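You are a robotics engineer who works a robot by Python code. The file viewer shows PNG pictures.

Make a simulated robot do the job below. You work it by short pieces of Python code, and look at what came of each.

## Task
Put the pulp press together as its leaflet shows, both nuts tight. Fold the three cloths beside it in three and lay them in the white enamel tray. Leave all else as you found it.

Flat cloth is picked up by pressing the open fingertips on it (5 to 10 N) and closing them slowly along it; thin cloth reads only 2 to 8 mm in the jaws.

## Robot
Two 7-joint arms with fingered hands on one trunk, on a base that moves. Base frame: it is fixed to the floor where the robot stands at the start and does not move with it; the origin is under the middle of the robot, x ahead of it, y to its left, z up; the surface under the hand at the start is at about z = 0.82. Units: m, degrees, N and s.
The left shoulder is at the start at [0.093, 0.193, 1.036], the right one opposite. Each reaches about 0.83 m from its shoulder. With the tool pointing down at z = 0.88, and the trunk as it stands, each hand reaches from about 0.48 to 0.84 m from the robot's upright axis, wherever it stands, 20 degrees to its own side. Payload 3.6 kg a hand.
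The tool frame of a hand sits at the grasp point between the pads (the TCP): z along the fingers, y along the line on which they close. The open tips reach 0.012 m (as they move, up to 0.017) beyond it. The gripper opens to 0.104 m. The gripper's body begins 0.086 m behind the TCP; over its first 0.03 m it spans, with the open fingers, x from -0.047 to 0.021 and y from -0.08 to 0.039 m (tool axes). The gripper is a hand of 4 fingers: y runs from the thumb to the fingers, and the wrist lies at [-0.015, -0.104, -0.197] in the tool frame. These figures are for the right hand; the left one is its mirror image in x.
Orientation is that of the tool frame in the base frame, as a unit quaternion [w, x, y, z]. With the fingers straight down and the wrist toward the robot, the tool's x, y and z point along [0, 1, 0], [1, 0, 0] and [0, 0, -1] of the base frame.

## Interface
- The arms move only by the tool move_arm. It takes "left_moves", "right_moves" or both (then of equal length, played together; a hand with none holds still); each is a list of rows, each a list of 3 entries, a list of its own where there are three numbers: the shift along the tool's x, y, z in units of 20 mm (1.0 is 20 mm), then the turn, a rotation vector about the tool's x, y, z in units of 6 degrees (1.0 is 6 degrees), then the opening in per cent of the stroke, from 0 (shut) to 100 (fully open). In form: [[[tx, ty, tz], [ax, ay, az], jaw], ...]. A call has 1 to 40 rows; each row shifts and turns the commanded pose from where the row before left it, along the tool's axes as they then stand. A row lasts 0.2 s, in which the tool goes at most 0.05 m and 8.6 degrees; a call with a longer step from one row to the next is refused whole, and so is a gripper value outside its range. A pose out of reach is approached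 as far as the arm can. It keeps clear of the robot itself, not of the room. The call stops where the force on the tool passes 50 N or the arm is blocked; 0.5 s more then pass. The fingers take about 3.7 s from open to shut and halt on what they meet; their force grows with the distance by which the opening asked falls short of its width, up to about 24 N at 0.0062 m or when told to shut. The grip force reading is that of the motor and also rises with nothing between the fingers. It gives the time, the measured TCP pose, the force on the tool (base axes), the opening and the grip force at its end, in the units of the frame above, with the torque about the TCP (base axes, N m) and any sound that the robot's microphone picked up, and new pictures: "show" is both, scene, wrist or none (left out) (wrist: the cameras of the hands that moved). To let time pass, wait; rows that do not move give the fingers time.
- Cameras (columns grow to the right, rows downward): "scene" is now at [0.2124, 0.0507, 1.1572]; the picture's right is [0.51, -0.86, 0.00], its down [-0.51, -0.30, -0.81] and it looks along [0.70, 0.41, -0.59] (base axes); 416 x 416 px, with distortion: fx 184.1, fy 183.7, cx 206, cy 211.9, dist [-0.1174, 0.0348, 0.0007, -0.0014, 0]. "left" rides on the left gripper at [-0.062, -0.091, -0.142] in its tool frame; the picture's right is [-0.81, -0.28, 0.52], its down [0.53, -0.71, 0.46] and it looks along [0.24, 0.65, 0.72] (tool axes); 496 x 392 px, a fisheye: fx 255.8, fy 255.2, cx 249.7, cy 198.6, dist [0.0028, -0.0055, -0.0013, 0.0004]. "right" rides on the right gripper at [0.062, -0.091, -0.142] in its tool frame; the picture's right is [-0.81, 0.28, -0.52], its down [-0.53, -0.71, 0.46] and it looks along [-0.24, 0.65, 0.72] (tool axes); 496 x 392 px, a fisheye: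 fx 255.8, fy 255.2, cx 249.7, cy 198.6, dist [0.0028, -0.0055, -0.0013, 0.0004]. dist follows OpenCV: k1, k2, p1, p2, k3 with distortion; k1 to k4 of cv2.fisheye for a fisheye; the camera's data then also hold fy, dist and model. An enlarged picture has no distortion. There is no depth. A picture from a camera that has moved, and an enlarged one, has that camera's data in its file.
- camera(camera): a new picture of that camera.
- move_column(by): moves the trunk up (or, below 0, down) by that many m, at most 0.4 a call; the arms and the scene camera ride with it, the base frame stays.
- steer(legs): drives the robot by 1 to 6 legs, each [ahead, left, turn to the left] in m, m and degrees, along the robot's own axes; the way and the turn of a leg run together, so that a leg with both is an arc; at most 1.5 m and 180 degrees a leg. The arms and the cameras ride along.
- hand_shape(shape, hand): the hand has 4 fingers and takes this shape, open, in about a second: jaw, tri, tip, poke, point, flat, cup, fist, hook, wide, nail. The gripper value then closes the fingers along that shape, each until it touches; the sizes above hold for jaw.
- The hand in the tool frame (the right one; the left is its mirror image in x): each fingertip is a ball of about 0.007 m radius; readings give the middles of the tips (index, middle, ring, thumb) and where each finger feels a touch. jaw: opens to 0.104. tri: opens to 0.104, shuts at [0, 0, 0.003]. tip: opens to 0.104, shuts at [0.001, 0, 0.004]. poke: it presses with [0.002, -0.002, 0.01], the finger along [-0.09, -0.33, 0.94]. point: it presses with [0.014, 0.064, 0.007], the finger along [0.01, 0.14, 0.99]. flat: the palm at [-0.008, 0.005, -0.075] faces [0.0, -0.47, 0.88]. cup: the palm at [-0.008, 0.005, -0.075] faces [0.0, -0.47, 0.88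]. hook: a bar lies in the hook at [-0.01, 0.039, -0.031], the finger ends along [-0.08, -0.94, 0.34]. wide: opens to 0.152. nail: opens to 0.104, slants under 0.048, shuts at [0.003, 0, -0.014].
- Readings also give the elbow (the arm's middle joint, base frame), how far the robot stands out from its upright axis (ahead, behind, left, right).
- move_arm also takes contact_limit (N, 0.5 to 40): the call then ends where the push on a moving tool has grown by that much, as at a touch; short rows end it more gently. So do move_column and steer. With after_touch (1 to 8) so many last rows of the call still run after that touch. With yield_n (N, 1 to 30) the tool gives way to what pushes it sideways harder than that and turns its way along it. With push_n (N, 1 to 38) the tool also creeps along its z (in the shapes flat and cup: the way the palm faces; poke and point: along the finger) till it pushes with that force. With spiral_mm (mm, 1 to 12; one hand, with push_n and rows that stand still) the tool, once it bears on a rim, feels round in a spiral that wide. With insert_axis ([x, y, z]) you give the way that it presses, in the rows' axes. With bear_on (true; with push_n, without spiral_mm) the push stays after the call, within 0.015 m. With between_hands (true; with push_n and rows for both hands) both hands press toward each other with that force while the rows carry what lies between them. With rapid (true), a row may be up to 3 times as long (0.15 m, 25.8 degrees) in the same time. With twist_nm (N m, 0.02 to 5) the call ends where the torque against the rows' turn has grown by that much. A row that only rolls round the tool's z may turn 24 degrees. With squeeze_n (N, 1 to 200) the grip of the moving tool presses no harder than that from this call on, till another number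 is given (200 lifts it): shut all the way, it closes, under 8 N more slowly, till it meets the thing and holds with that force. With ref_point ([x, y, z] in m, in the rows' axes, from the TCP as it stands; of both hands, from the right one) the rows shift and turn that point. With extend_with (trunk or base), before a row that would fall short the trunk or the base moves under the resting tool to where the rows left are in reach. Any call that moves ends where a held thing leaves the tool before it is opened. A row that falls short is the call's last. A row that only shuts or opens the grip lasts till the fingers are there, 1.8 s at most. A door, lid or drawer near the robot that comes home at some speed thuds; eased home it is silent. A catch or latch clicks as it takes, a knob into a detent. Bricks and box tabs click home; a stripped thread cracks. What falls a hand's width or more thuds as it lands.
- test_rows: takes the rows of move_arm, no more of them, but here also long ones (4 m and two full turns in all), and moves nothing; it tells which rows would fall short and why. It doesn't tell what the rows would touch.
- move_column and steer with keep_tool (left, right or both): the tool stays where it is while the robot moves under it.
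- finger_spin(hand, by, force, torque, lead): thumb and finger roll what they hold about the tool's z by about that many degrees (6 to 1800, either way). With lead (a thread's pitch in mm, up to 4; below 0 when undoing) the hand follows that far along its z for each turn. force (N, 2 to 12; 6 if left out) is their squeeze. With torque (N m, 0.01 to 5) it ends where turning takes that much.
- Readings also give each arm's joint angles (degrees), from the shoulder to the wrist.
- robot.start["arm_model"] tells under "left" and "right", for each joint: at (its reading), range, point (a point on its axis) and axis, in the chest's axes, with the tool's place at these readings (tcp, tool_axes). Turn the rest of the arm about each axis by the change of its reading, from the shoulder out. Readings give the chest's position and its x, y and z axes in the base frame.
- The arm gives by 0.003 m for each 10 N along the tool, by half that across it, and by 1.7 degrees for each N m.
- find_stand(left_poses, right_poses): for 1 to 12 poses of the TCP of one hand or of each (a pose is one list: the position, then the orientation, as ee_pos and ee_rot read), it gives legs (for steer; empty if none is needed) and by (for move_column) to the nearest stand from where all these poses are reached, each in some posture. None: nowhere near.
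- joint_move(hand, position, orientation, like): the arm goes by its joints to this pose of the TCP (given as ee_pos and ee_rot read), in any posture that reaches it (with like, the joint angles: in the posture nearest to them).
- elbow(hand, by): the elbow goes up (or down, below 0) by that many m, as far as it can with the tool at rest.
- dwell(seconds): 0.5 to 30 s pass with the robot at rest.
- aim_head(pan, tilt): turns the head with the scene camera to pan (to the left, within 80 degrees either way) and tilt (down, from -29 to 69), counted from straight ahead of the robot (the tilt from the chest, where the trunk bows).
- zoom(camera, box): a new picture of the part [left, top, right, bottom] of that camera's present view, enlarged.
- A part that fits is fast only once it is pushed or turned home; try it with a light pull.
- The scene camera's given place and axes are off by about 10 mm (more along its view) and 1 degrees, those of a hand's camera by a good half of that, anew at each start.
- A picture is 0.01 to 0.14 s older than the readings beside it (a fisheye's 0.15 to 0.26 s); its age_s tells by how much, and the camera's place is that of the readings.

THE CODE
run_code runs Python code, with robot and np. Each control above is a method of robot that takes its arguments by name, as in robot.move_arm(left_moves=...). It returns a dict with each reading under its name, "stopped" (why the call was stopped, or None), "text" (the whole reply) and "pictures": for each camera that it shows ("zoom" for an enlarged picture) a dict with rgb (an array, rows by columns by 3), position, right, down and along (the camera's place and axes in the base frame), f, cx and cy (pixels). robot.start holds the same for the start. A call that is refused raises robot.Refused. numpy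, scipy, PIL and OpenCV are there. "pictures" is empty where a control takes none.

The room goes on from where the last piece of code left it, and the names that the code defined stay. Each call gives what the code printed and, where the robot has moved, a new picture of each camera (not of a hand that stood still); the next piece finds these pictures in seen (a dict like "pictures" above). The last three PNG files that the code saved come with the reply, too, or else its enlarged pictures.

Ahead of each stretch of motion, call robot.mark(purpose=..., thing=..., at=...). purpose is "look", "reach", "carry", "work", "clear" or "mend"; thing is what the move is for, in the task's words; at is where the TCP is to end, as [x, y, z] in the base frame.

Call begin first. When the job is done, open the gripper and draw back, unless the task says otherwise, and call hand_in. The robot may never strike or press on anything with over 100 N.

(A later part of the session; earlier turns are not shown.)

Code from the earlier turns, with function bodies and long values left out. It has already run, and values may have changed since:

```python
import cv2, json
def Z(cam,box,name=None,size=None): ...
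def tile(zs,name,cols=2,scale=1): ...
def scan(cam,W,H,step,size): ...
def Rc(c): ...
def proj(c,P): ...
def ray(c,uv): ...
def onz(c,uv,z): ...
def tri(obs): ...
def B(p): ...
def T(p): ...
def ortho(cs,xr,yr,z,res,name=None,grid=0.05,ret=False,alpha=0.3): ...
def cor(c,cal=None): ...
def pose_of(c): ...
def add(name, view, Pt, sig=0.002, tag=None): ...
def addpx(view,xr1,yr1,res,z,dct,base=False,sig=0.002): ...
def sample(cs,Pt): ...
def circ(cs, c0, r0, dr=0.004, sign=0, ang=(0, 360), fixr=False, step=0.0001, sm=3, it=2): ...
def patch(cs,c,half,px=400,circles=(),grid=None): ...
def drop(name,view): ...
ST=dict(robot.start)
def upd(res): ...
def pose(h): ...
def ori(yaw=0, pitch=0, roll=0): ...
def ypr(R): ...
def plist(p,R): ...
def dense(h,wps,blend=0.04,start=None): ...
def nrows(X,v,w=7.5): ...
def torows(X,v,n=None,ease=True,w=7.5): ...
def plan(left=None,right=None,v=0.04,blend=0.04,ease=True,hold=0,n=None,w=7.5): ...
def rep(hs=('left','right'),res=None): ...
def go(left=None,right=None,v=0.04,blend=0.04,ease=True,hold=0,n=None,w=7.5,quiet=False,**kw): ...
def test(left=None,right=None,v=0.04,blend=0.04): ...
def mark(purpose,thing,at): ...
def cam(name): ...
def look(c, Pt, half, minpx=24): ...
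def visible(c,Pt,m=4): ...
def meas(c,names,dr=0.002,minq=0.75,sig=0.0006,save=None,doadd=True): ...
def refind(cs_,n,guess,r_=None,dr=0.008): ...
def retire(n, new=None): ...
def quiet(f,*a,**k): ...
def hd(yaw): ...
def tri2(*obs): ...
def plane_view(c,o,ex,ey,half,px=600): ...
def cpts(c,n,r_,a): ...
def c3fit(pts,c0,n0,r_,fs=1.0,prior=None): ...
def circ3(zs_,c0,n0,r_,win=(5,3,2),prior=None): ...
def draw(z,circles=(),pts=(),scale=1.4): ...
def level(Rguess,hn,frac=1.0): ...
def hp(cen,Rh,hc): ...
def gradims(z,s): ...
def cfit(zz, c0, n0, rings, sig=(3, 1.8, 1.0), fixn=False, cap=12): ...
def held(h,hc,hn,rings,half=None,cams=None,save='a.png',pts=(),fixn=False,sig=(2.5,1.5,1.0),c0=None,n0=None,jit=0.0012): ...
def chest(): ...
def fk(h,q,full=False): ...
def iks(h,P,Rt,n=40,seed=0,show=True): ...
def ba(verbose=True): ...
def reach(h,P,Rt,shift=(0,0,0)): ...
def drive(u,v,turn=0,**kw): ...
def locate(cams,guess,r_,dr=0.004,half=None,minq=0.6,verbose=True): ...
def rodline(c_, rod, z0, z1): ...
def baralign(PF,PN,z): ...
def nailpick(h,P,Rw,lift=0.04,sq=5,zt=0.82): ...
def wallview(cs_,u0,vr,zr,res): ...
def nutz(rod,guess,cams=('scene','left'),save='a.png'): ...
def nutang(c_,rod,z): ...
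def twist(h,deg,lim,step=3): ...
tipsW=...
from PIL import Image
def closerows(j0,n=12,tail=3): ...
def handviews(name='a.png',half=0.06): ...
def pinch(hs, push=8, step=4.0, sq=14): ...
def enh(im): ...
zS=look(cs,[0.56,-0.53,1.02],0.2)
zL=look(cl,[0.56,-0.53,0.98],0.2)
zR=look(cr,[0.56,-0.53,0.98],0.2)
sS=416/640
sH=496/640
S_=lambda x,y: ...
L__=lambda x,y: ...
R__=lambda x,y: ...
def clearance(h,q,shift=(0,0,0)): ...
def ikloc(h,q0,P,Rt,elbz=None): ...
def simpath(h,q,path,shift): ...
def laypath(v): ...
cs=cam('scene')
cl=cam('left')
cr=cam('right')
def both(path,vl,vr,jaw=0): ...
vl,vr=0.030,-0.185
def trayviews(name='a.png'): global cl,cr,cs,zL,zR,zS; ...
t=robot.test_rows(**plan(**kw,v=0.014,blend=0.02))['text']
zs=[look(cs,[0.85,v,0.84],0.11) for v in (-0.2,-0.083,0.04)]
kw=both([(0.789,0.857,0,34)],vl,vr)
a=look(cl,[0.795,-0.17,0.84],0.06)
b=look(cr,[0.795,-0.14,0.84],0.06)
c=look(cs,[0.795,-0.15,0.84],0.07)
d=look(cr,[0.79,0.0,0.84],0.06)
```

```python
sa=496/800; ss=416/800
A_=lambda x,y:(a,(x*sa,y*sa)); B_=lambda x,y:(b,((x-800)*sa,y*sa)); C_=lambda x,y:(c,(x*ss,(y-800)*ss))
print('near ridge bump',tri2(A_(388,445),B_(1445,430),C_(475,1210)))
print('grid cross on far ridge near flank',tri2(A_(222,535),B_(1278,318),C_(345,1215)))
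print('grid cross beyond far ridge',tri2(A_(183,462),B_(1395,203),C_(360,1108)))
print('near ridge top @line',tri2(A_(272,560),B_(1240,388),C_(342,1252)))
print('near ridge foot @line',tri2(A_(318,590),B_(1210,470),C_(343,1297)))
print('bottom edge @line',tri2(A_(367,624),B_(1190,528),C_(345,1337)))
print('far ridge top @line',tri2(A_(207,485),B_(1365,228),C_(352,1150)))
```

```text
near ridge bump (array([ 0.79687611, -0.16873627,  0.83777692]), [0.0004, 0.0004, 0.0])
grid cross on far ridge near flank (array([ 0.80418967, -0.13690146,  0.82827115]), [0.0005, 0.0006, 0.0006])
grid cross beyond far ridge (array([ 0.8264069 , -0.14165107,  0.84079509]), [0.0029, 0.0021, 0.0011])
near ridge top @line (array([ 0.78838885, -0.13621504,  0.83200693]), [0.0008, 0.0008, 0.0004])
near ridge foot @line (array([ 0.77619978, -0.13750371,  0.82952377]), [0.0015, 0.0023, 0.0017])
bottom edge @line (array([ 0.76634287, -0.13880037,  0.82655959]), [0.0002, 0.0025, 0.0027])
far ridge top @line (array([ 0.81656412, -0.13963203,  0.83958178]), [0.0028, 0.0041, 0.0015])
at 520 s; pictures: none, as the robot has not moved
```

```python
mark('clear','beige cloth',[0.78,vl,0.96])
kw=both([(0.789,0.885,0,38),(0.775,0.96,0,70)],vl,vr)
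res=go(**kw,v=0.025)
cs=cam('scene');cl=cam('left');cr=cam('right')
zs=[look(cs,[0.85,v,0.84],0.11) for v in (-0.2,-0.083,0.04)]
A=ortho(zs,(0.72,0.98),(-0.29,0.13),0.832,0.0005,None,grid=0.02,alpha=0.12)
zl=[look(cl,[0.85,v,0.83],0.09) for v in (-0.2,-0.083,0.04)]; zr=[look(cr,[0.85,v,0.83],0.09) for v in (-0.2,-0.083,0.04)]
Bl=ortho(zl,(0.72,0.98),(-0.29,0.13),0.832,0.0005,None,grid=0.02,alpha=0.12);Br=ortho(zr,(0.72,0.98),(-0.29,0.13),0.832,0.0005,None,grid=0.02,alpha=0.12)
Image.fromarray(np.vstack([A,Bl,Br])).save('a.png')
```

```text
left p [0.7745 0.0302 0.9597] ypr [ 0.  -0.1 -0.1] F [ 0.4 -0.1  0.1] M [0.06 0.05 0.02] gap 0.0726 grip 0.1 jaw q [73.6, 34.6, -80.3, 87.4, 37.8, -63.3, 61.4]
right p [ 0.7746 -0.1851  0.9599] ypr [ 0.   0.1 -0.3] F [0.1 0.1 0.1] M [-0.03  0.01 -0.01] gap 0.0729 grip 0.1 jaw q [57.7, 24.5, -55.3, 86.2, 24.5, -74.4, 48.3]
t 521.7 stopped: None | ["left joints allow a turn about the tool's z of: [100.0, -100.0]", "right joints allow a turn about the tool's z of: [90.0, -90.0]"]
at 522 s; pictures: scene, right, left, a.png
```

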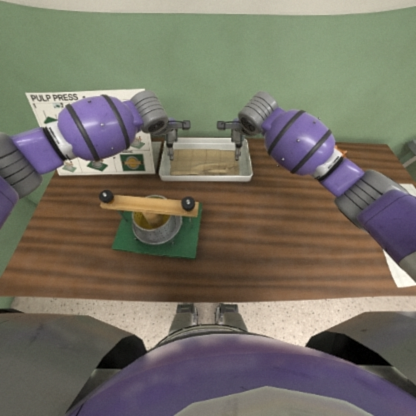

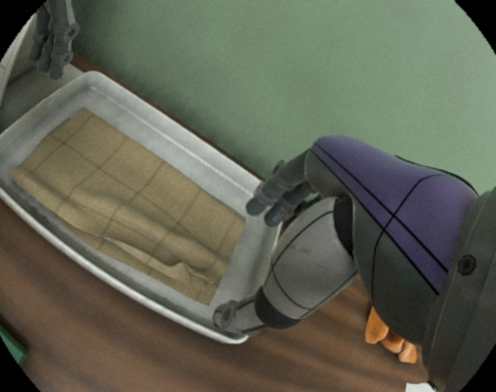

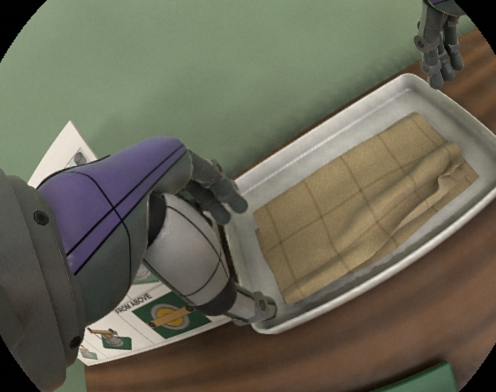

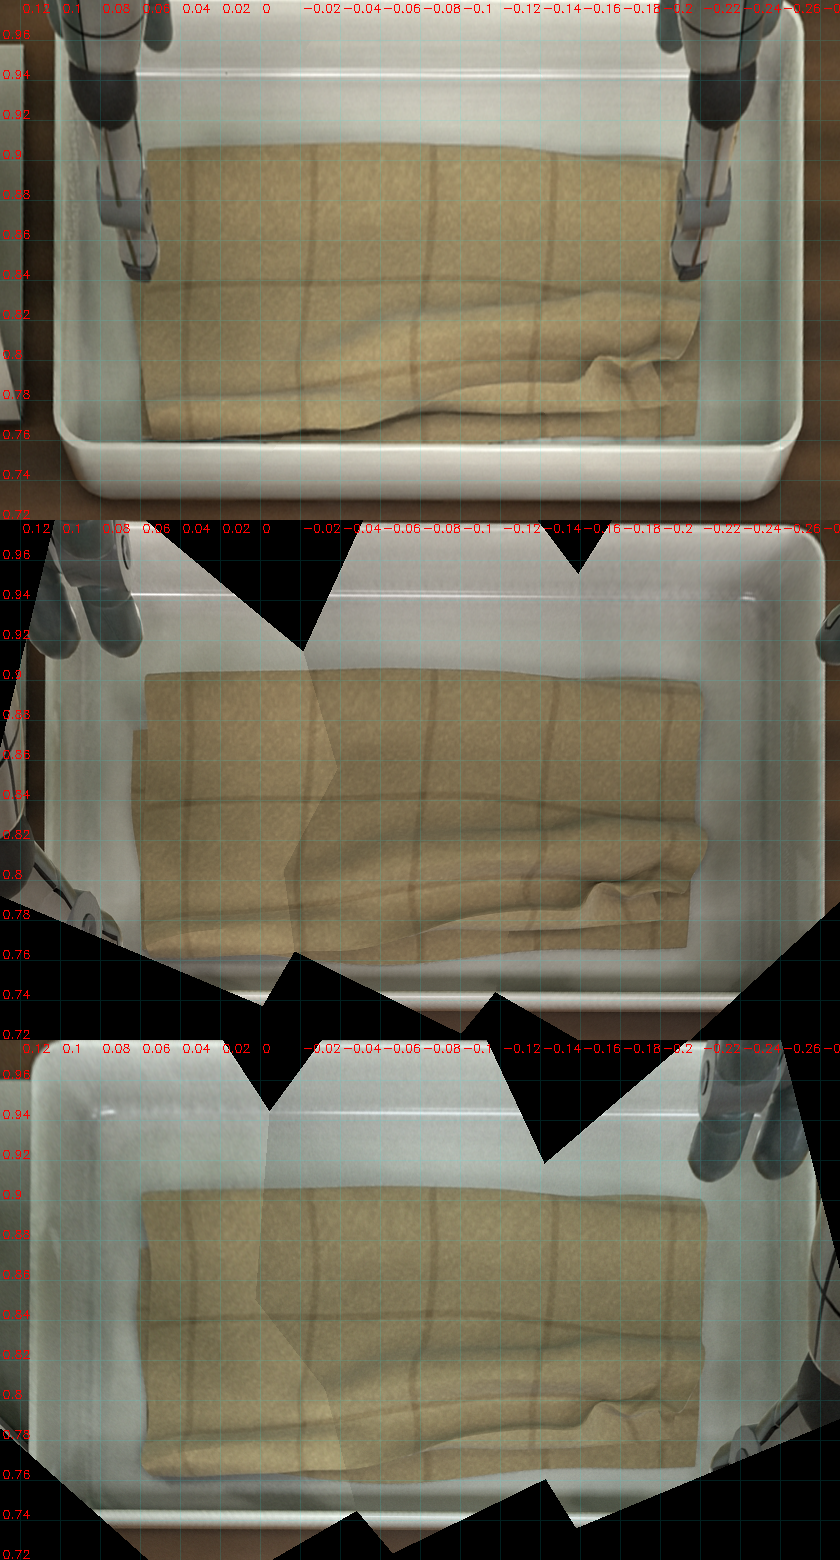

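```python
mark('reach','white cloth',[0.58,-0.73,0.96])
res=drive(0.02,-0.845)
cs=cam('scene');cl=cam('left');cr=cam('right')
zs=[look(cs,[u,v,0.82],0.13) for u in(0.42,0.65) for v in (-0.76,-0.93)]
A=ortho(zs,(0.28,0.80),(-1.04,-0.66),0.823,0.0007,None,grid=0.02,alpha=0.15)
zl=[look(cl,[u,v,0.82],0.1) for u in(0.38,0.52,0.68) for v in (-0.76,-0.93)]
zr=[look(cr,[u,v,0.82],0.1) for u in(0.38,0.52,0.68) for v in (-0.76,-0.93)]
Bl=ortho(zl,(0.28,0.80),(-1.04,-0.66),0.823,0.0007,None,grid=0.02,alpha=0.15)
Br=ortho(zr,(0.28,0.80),(-1.04,-0.66),0.823,0.0007,None,grid=0.02,alpha=0.15)
Image.fromarray(np.hstack([A,Bl,Br])).save('a.png')
zo=[look(x,[0.88,-0.63,0.84],0.14) for x in (cs,cl,cr)]
tile([cv2.resize(x['rgb'],(640,640),interpolation=cv2.INTER_CUBIC) for x in zo],'b.png',3,1)
```

```text
robot at [ 0.013 -0.855] 0.4
left p [ 0.5748 -0.7287  0.9596] ypr [ 0.5 -0.1 -0.1] F [ 0.4 -0.1 -0.4] M [0.03 0.02 0.01] gap 0.0729 grip 0.1 jaw q [73.6, 34.5, -80.3, 87.3, 37.9, -63.2, 61.3]
right p [ 0.5767 -0.9435  0.9597] ypr [ 0.5  0.  -0.3] F [ 0.3 -0.2 -0.2] M [0.   0.03 0.01] gap 0.0732 grip 0.0 jaw q [57.7, 24.5, -55.3, 86.1, 24.5, -74.3, 48.3]
t 528.6 stopped: None | []
at 529 s; pictures: scene, right, left, a.png, b.png
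```

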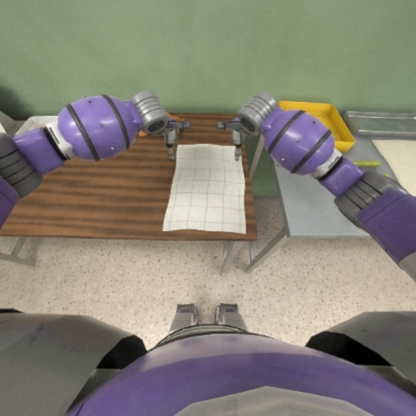

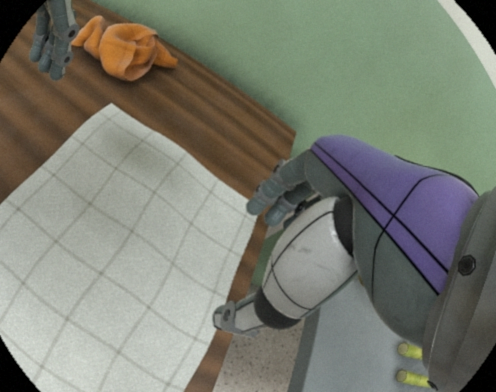

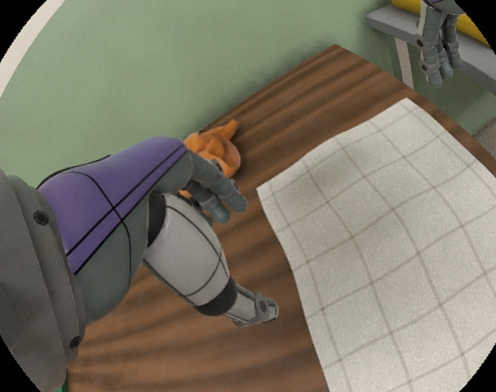

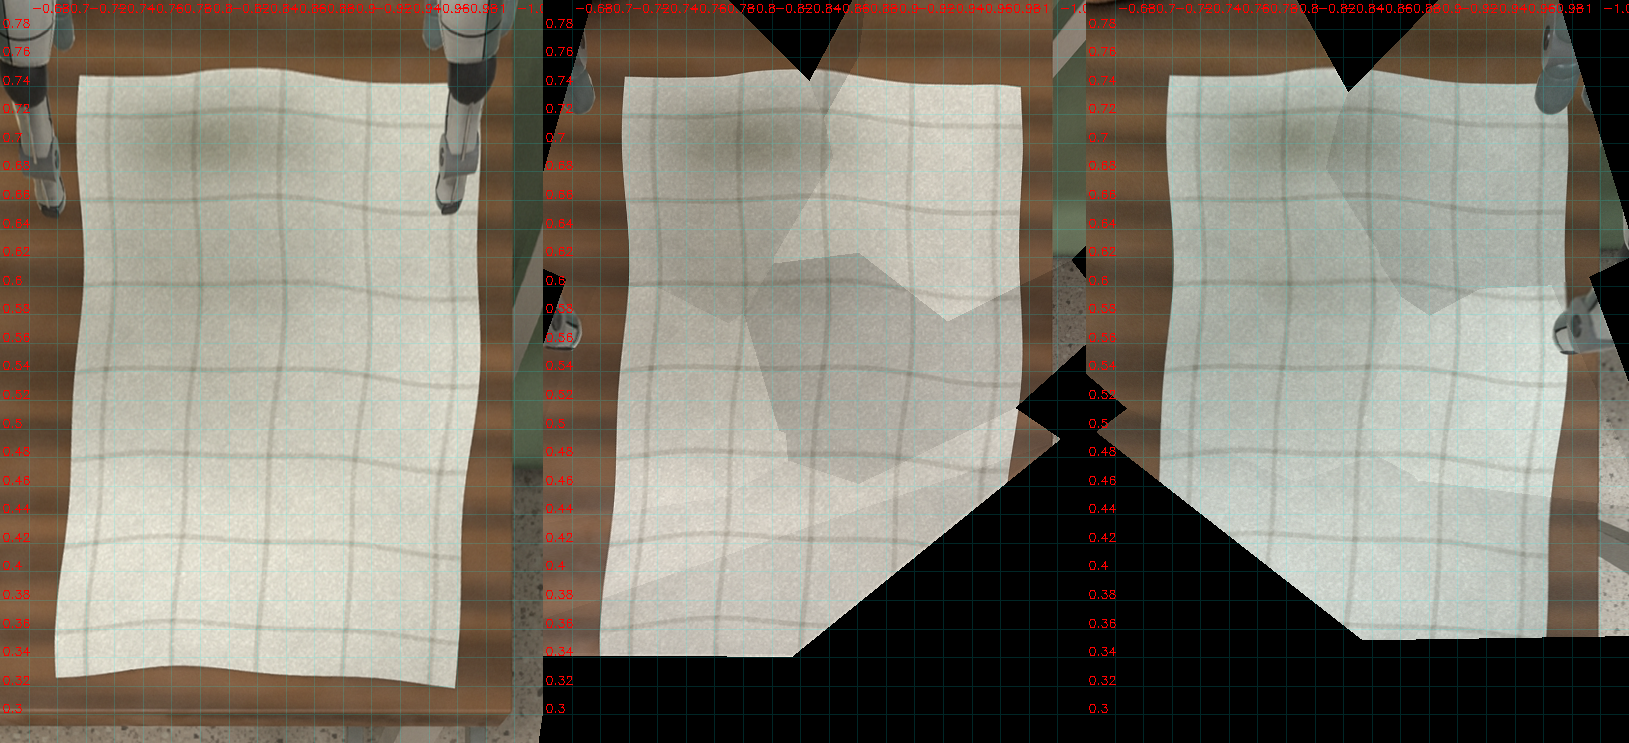

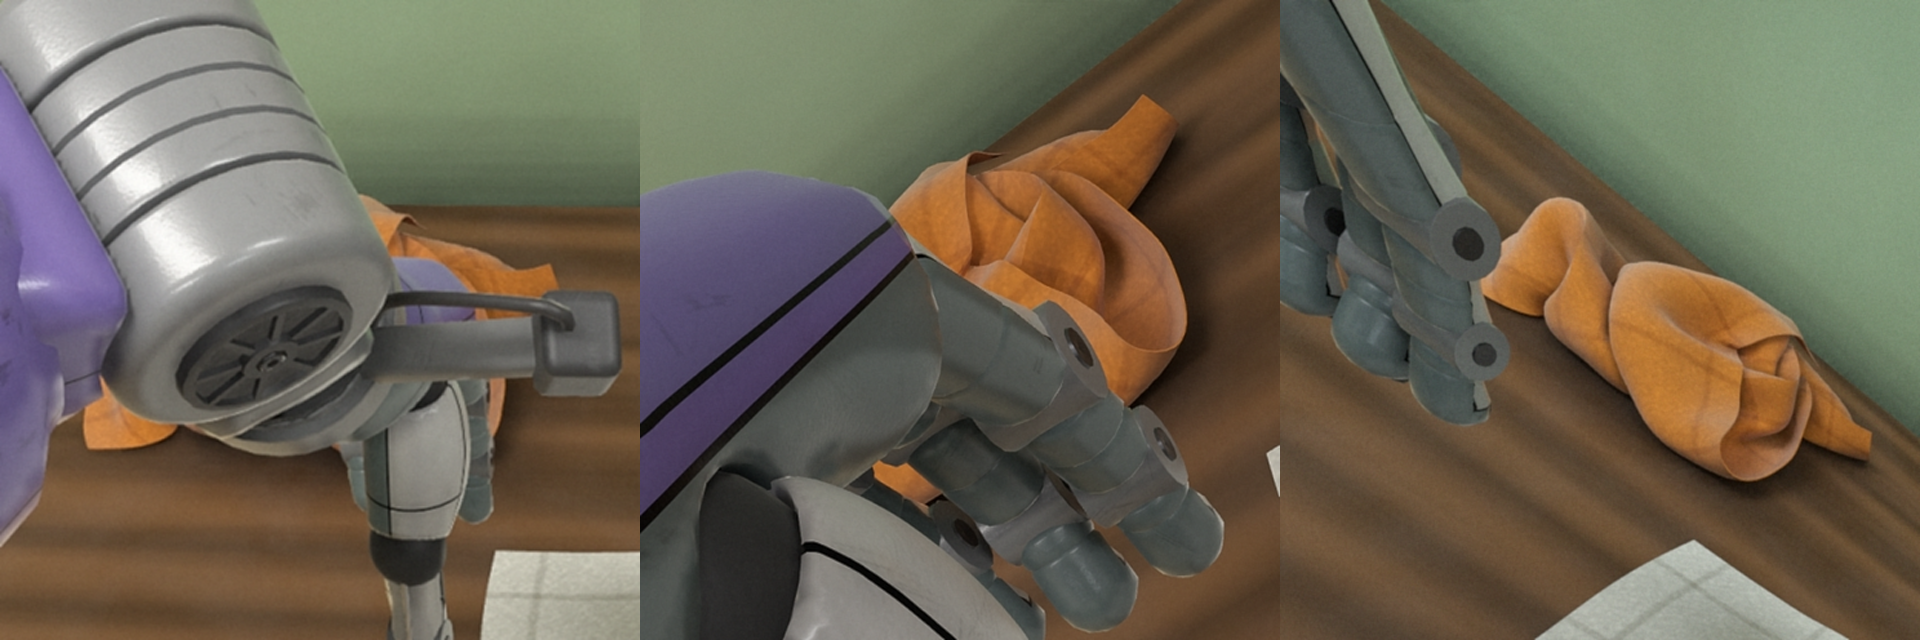

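```python
gL=[0.469,-0.739]; gR=[0.460,-0.954]
mark('reach','white cloth',gL+[0.831])
kw=dict(left=[(gL+[0.875],ori(-2.3,-0.3),56),(gL+[0.84],None,56)],right=[(gR+[0.875],ori(-2.3,-0.3),56),(gR+[0.84],None,56)])
t=robot.test_rows(**plan(**kw,v=0.03))['text']; print(t.split('\n')[0])
res=go(**kw,v=0.03,blend=0.03)
res=go(left=[(gL+[0.833],ori(-2.3,-0.3),56)],right=[(gR+[0.833],ori(-2.3,-0.3),56)],v=0.008,contact_limit=5)
print(np.round(tipsW('left'),4)); print(np.round(tipsW('right'),4))
mark('work','white cloth',gL+[0.831])
res=pinch(('left','right'))
handviews(half=0.05)
```

```text
every row is in reach
left p [ 0.4689 -0.739   0.8399] ypr [-2.3 -0.2 -0.1] F [ 0.4 -0.3  0. ] M [0.07 0.05 0.03] gap 0.0594 grip 0.1 jaw q [57.4, 38.5, -85.9, 97.6, 17.1, -59.1, 75.9]
right p [ 0.4597 -0.9536  0.8398] ypr [-2.1 -0.4 -0.3] F [0.4 0.  0.1] M [-0.03  0.04 -0.01] gap 0.0585 grip 0.0 jaw q [37.7, 31.6, -60.2, 99.3, 8.0, -69.7, 63.7]
t 530.7 stopped: None | ["left joints allow a turn about the tool's z of: [40.0, -140.0]", "right joints allow a turn about the tool's z of: [140.0, -150.0]"]
left p [ 0.469  -0.7389  0.8329] ypr [-2.3 -0.1 -0.1] F [ 0.2 -0.3 -0.4] M [ 0.07 -0.02  0.04] gap 0.0594 grip 0.0 jaw q [56.8, 38.0, -85.9, 96.4, 16.3, -58.3, 76.1]
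right p [ 0.4599 -0.9536  0.8335] ypr [-2.6 -0.4  0.1] F [ 0.3 -0.1  0.2] M [-0.01  0.05  0.  ] gap 0.0585 grip 0.0 jaw q [37.2, 31.3, -60.0, 98.2, 7.6, -68.6, 64.2]
t 531.4 stopped: None | ["left joints allow a turn about the tool's z of: [40.0, -130.0]", "right joints allow a turn about the tool's z of: [140.0, -150.0]"]
[[ 0.5056 -0.7467  0.828 ]
 [ 0.506  -0.7291  0.8287]
 [ 0.5075 -0.7131  0.8313]
 [ 0.4319 -0.7375  0.8307]]
[[ 0.4958 -0.95    0.8294]
 [ 0.4963 -0.9668  0.8289]
 [ 0.4953 -0.9834  0.8319]
 [ 0.4226 -0.9519  0.8303]]
0 None [(0.0105, 14.4), (0.0108, 14.2)] 539.2
left p [ 0.4704 -0.7395  0.8306] ypr [-2.2 -0.  -0.2] F [ 0.7 -0.1  6.5] M [ 0.   -0.04  0.03] gap 0.0105 grip 14.4 jaw q [56.3, 37.6, -85.4, 95.5, 16.1, -57.8, 75.8]
right p [ 0.4613 -0.9539  0.8313] ypr [-2.6  0.1  0.3] F [-0.2 -1.   7.8] M [-0.04 -0.07 -0.03] gap 0.0108 grip 14.2 jaw q [36.9, 31.0, -59.8, 97.5, 6.9, -67.8, 64.2]
t 539.2 stopped: None | ['left_mean force: [0.7, 0.25, 7.46]', 'right_mean force: [0.45, 0.08, 7.49]', "left joints allow a turn about the tool's z of: [40.0, -130.0]", "right joints allow a turn about the tool's z of: [130.0, -150.0]"]
[[-0.0056, 0.0098, 0.0031], [0.011, 0.0108, 0.0015], [0.0275, 0.008, -0.0002], [-0.0006, -0.0054, -0.0004]]
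[[0.0058, 0.0101, 0.0031], [-0.0119, 0.011, 0.0023], [-0.0268, 0.0079, 0.0002], [0.001, -0.0046, -0.0007]]
at 539 s; pictures: scene, right, left, a.png
```

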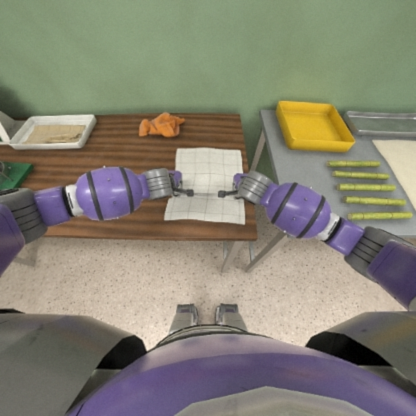

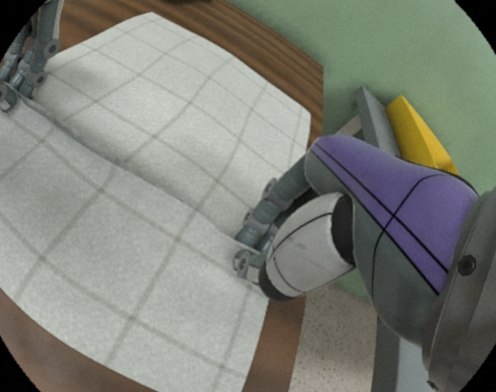

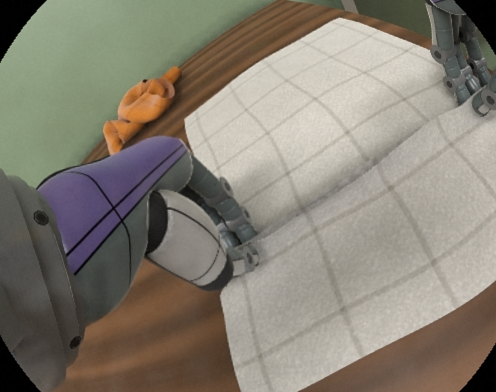

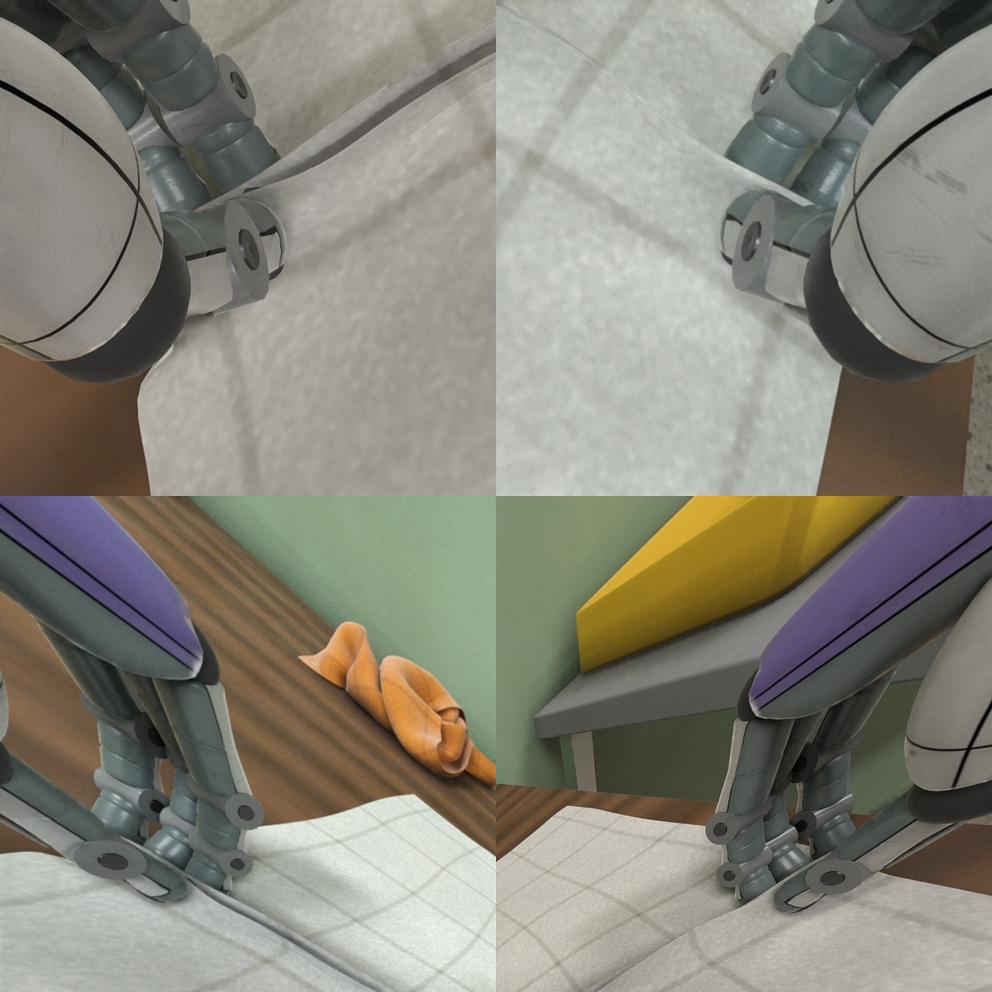

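```python
pl,Rl=pose('left'); pr,Rr=pose('right')
mark('carry','white cloth',[0.58,-0.74,1.14])
res=go(left=[([pl[0],pl[1],0.85],ori(-2.3),0),([0.485,pl[1],0.895],ori(-2),0)],right=[([pr[0],pr[1],0.85],ori(-2.3),0),([0.477,pr[1],0.895],ori(-2),0)],v=0.012)
handviews(half=0.08)
for h in('left','right'): print(np.round(ST[h+'_fingertips'],4).tolist())
```

```text
left p [ 0.4841 -0.7389  0.89  ] ypr [-2.2 -0.3  0.4] F [ 0.3 -0.4 -0.3] M [0.08 0.   0.04] gap 0.0102 grip 13.4 jaw q [61.4, 39.6, -82.3, 101.8, 23.3, -64.7, 71.2]
right p [ 0.4758 -0.9539  0.8904] ypr [-2.1 -0.3 -0.2] F [ 0.1  0.4 -0.1] M [-0.04 -0.01 -0.02] gap 0.0069 grip 14.0 jaw q [41.4, 32.0, -56.8, 103.7, 12.9, -76.2, 60.0]
t 542.0 stopped: None | ["left joints allow a turn about the tool's z of: [50.0, -150.0]", "right joints allow a turn about the tool's z of: [70.0, -170.0]"]
[[-0.0056, 0.0098, 0.0031], [0.0111, 0.0099, 0.0022], [0.0278, 0.0075, 0.0003], [-0.0006, -0.0054, -0.0004]]
[[0.0067, 0.0106, 0.005], [-0.01, 0.0097, 0.0034], [-0.0279, 0.0063, 0.0007], [0.001, -0.0043, 0.0015]]
at 542 s; pictures: scene, right, left, a.png
```

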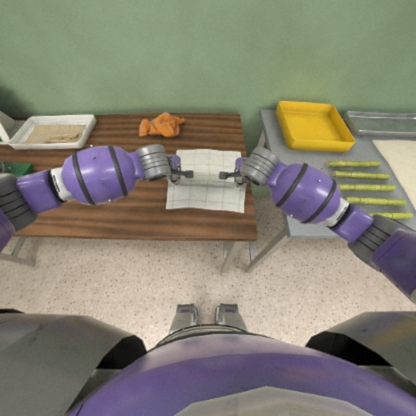

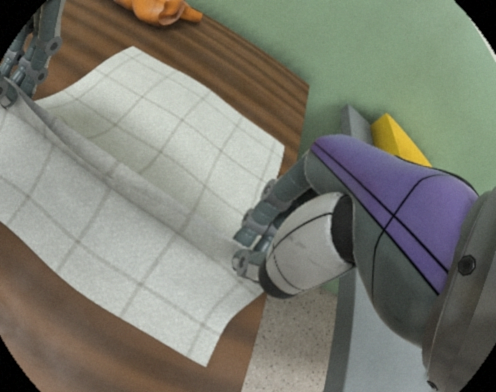

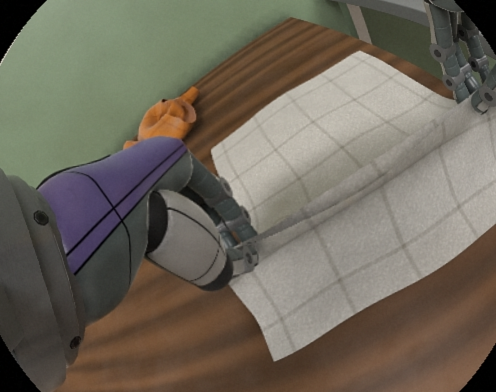

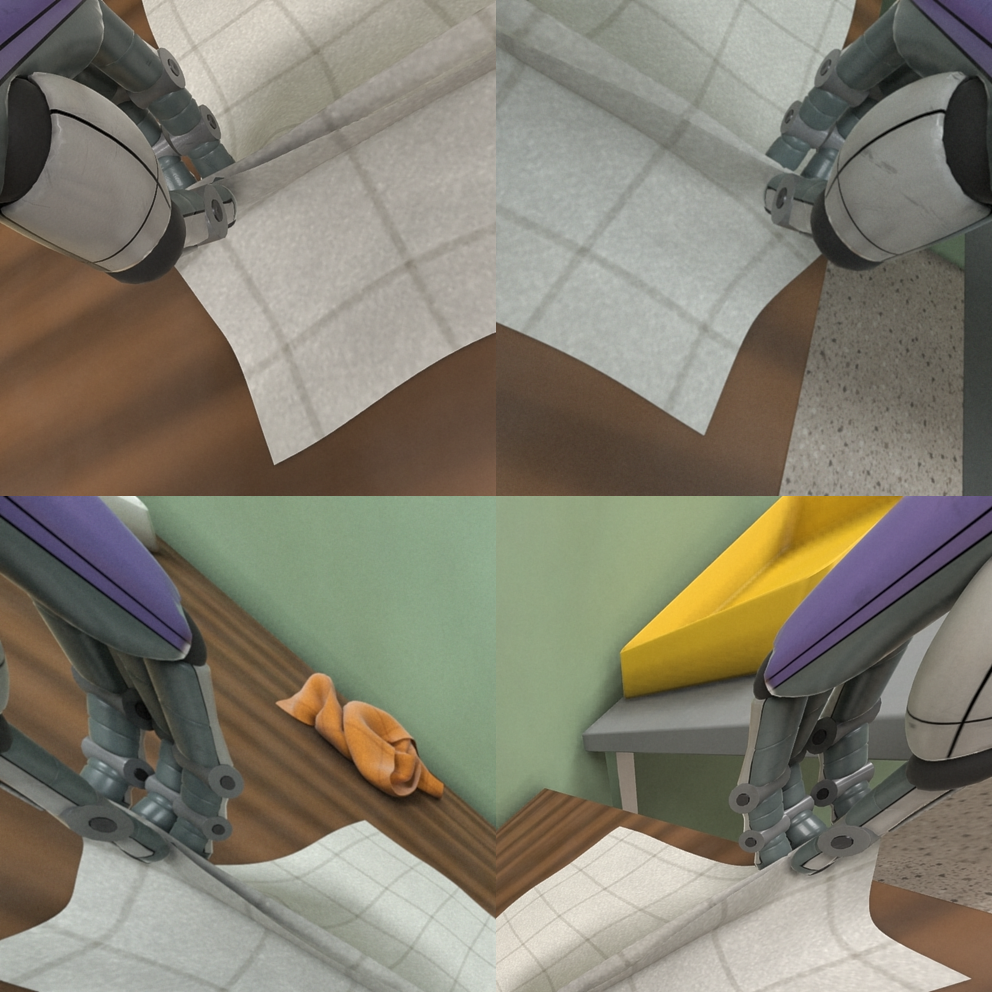

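```python
mark('carry','white cloth',[0.78,0.025,1.15])
res=go(left=[([0.577,-0.744,1.15],ori(0.4,25),0)],right=[([0.5785,-0.960,1.15],ori(0.4,25),0)],v=0.022)
print(np.round(fk('left',ST['left_joint angles'],True)[2][3],3))
def hangviews(name='a.png'):
    global cs,cl,cr,zS,zL,zR
    m=(pose('left')[0]+pose('right')[0])/2
    cs=cam('scene');cl=cam('left');cr=cam('right')
    zS=look(cs,m-[0,0,0.12],0.2); zL=look(cl,m-[0,0,0.14],0.2); zR=look(cr,m-[0,0,0.14],0.2)
    tile([cv2.resize(x['rgb'],(640,640),interpolation=cv2.INTER_CUBIC) for x in (zS,zL,zR)],name,3,1)
if not res['stopped']:
    res=drive(0.215,-0.085)
hangviews()
```

```text
left p [ 0.5767 -0.7437  1.1499] ypr [ 0.3 24.9 -0.1] F [ 0.1 -0.6  0.8] M [0.05 0.11 0.02] gap 0.0102 grip 13.9 jaw q [80.4, 40.8, -71.7, 112.5, 22.1, -76.4, 69.8]
right p [ 0.5786 -0.9603  1.1498] ypr [ 0.5 25.   0. ] F [-0.1  0.5  0.1] M [-0.04 -0.01  0.  ] gap 0.0069 grip 14.3 jaw q [62.5, 33.2, -48.6, 112.7, 14.8, -81.9, 53.0]
t 545.6 stopped: None | ["left joints allow a turn about the tool's z of: [220.0, -110.0]", "right joints allow a turn about the tool's z of: [80.0, -220.0]"]
[ 0.265 -0.477  1.236]
robot at [ 0.22  -0.088] 0.1
left p [0.7824 0.0225 1.1487] ypr [-0.2 24.9 -0.1] F [ 0.2 -1.1  1. ] M [0.09 0.15 0.07] gap 0.0102 grip 13.6 jaw q [80.3, 40.9, -71.8, 112.4, 22.1, -76.2, 69.8]
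right p [ 0.7821 -0.1943  1.1492] ypr [ 0.1 24.9  0. ] F [-0.   0.8  0.1] M [-0.04 -0.   -0.01] gap 0.0069 grip 13.5 jaw q [62.5, 33.2, -48.6, 112.7, 14.8, -81.9, 53.0]
t 552.6 stopped: None | []
at 553 s; pictures: scene, right, left, a.png
```

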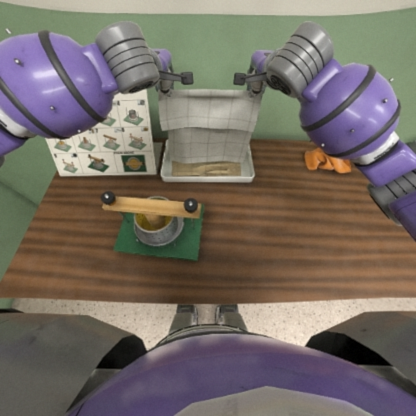

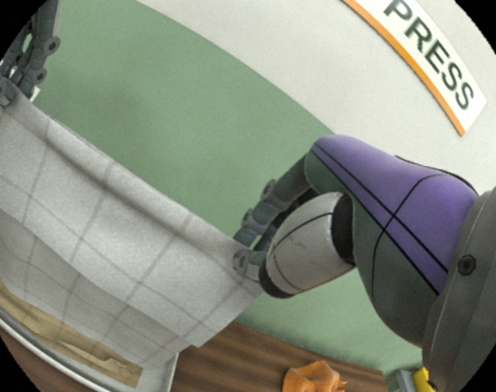

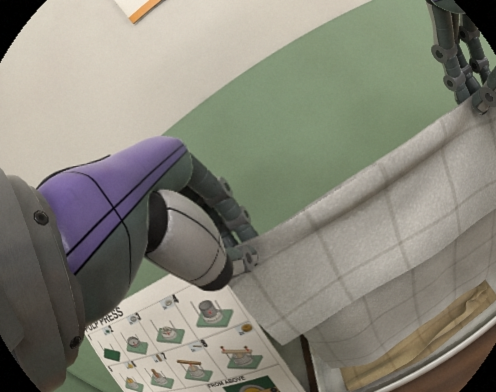

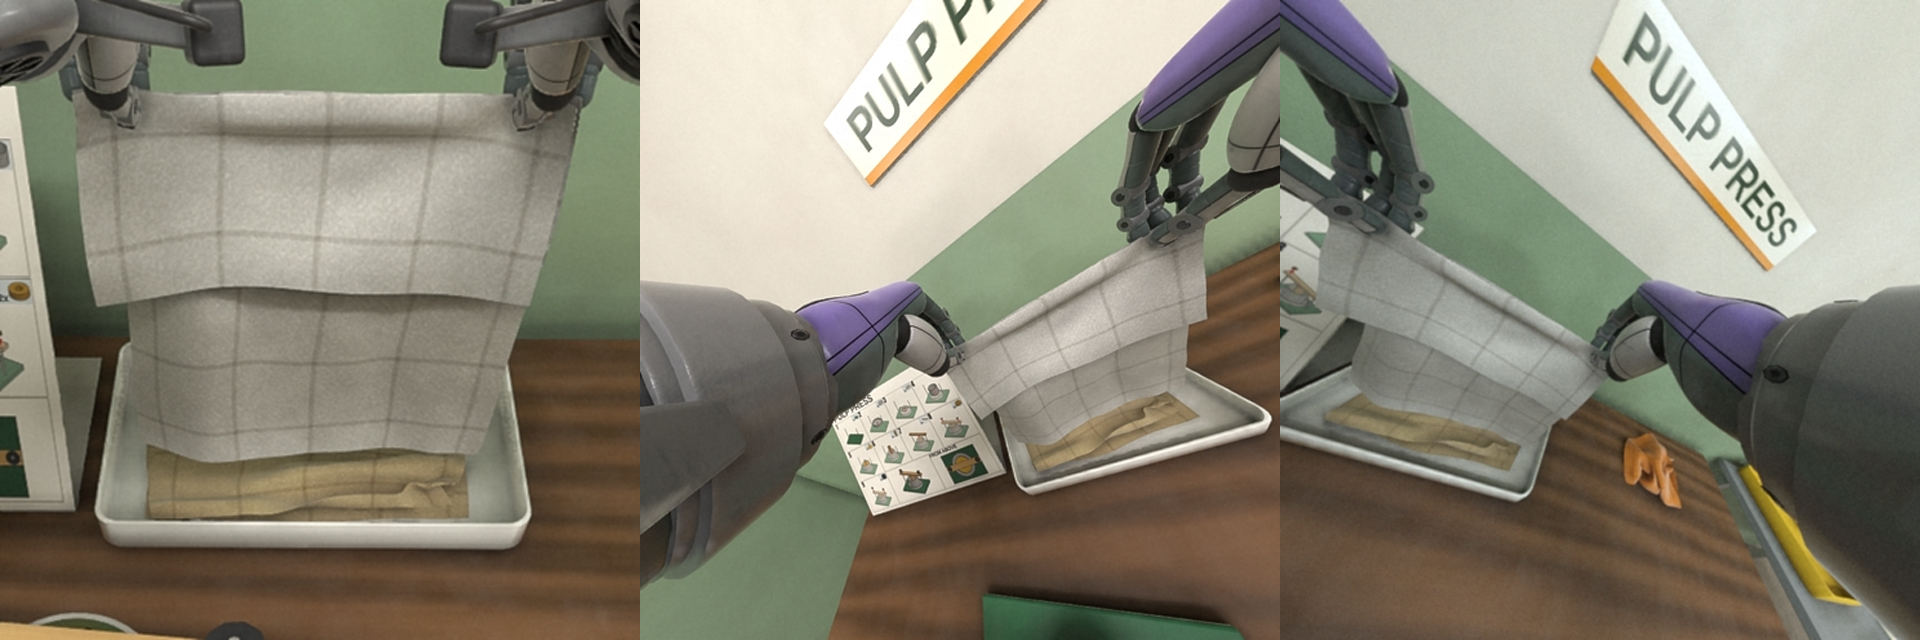

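```python
S_=lambda x,y:(zS,(x*sS,y*sS)); L__=lambda x,y:(zL,((x-640)*sH,y*sH)); R__=lambda x,y:(zR,((x-1280)*sH,y*sH))
print('long L',tri2(S_(134,446),L__(1016,438),R__(1351,381)))
print('long R',tri2(S_(475,455),L__(1185,384),R__(1520,445)))
print('short L',tri2(S_(97,306),L__(980,420),R__(1317,309)))
print('short R',tri2(S_(529,306),L__(1207,319),R__(1567,419)))
a=look(cl,[0.78,-0.085,0.89],0.15);b=look(cr,[0.78,-0.085,0.89],0.15);c=look(cs,[0.78,-0.085,0.89],0.16)
tile([enh(cv2.resize(x['rgb'],(640,640),interpolation=cv2.INTER_CUBIC)) for x in (c,a,b)],'a.png',3,1)
```

```text
long L (array([0.79962404, 0.0631896 , 0.87598143]), [0.0016, 0.0046, 0.0056])
long R (array([ 0.7852167 , -0.21285753,  0.88770148]), [0.0034, 0.005, 0.0059])
short L (array([0.77491659, 0.0617755 , 1.02847856]), [0.0016, 0.0034, 0.0019])
short R (array([ 0.77537748, -0.22410344,  1.02936894]), [0.0012, 0.0016, 0.0022])
at 554 s; pictures: a.png
```

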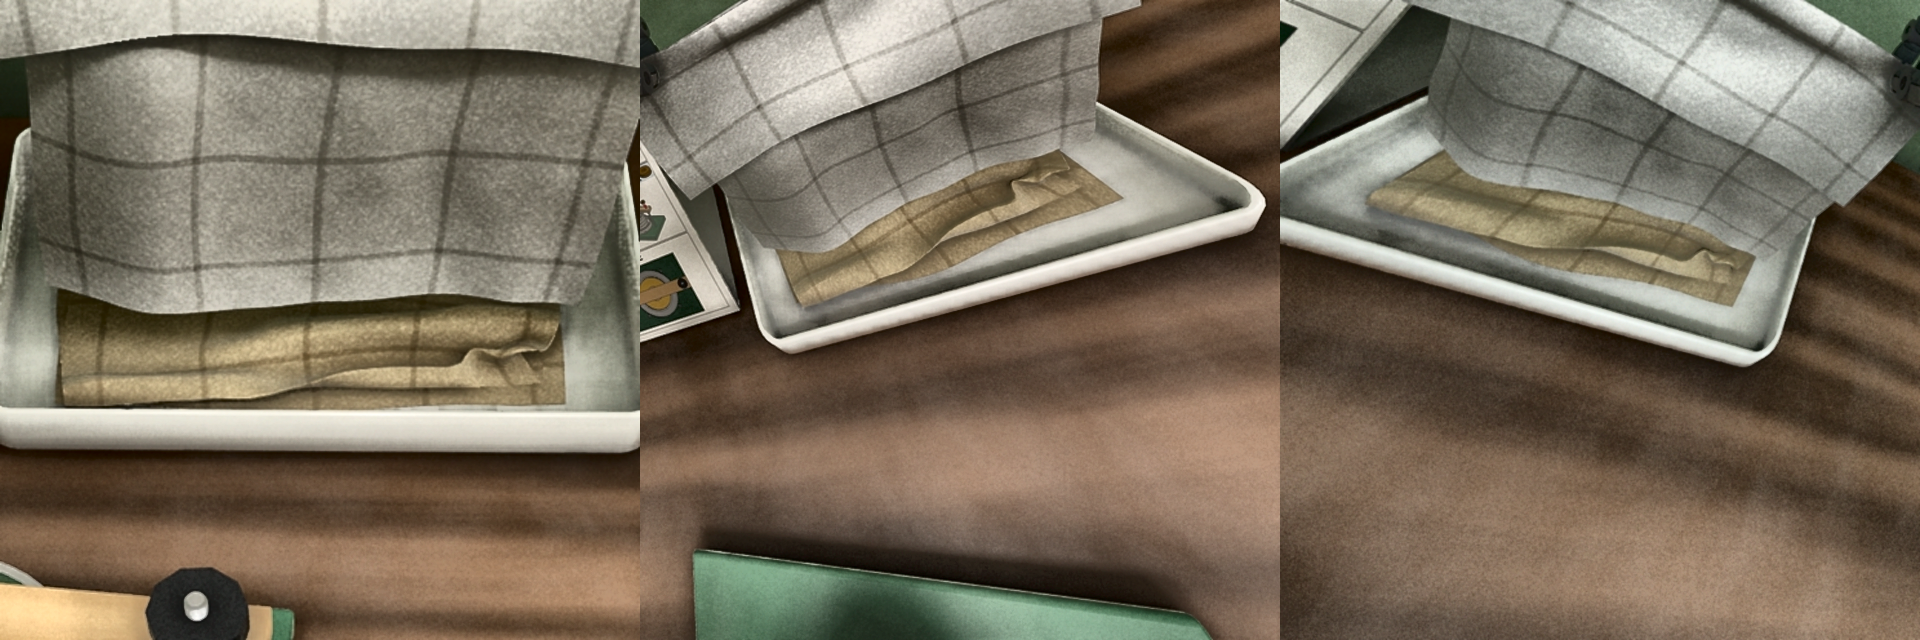

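```python
vl,vr=0.023,-0.1935
mark('work','white cloth',[0.913,vl,0.966])
kw=both([(0.767,1.12,25),(0.780,1.093,25),(0.913,0.966,28)],vl,vr)
t=robot.test_rows(**plan(**kw,v=0.016,blend=0.02))['text']; print(t.split('\n')[0])
if 'every row' in t:
    res=go(**kw,v=0.016,blend=0.02)
print('clr',clearance('left',ST['left_joint angles']))
trayviews()
zs=[look(cs,[0.85,v,0.84],0.11) for v in (-0.2,-0.083,0.04)]
ortho(zs,(0.70,1.0),(-0.29,0.13),0.838,0.0005,'b.png',grid=0.02,alpha=0.12);
```

```text
every row is in reach
left p [0.9124 0.023  0.9676] ypr [ 0.2 28.1 -0. ] F [ 0.1 -1.1  1.4] M [0.09 0.17 0.06] gap 0.0102 grip 14.4 jaw q [69.1, 21.0, -77.1, 60.7, 0.0, -39.2, 78.0]
right p [ 0.9128 -0.1942  0.9678] ypr [ 0.3 28.  -0.3] F [-0.3  0.6 -0.2] M [-0.03 -0.06  0.  ] gap 0.0069 grip 14.0 jaw q [58.7, 16.6, -53.8, 60.7, -4.2, -38.7, 58.6]
t 558.4 stopped: None | ["left joints allow a turn about the tool's z of: [70.0, -60.0]", "right joints allow a turn about the tool's z of: [60.0, -30.0]"]
clr 0.0784130197541957
at 558 s; pictures: scene, right, left, a.png, b.png
```

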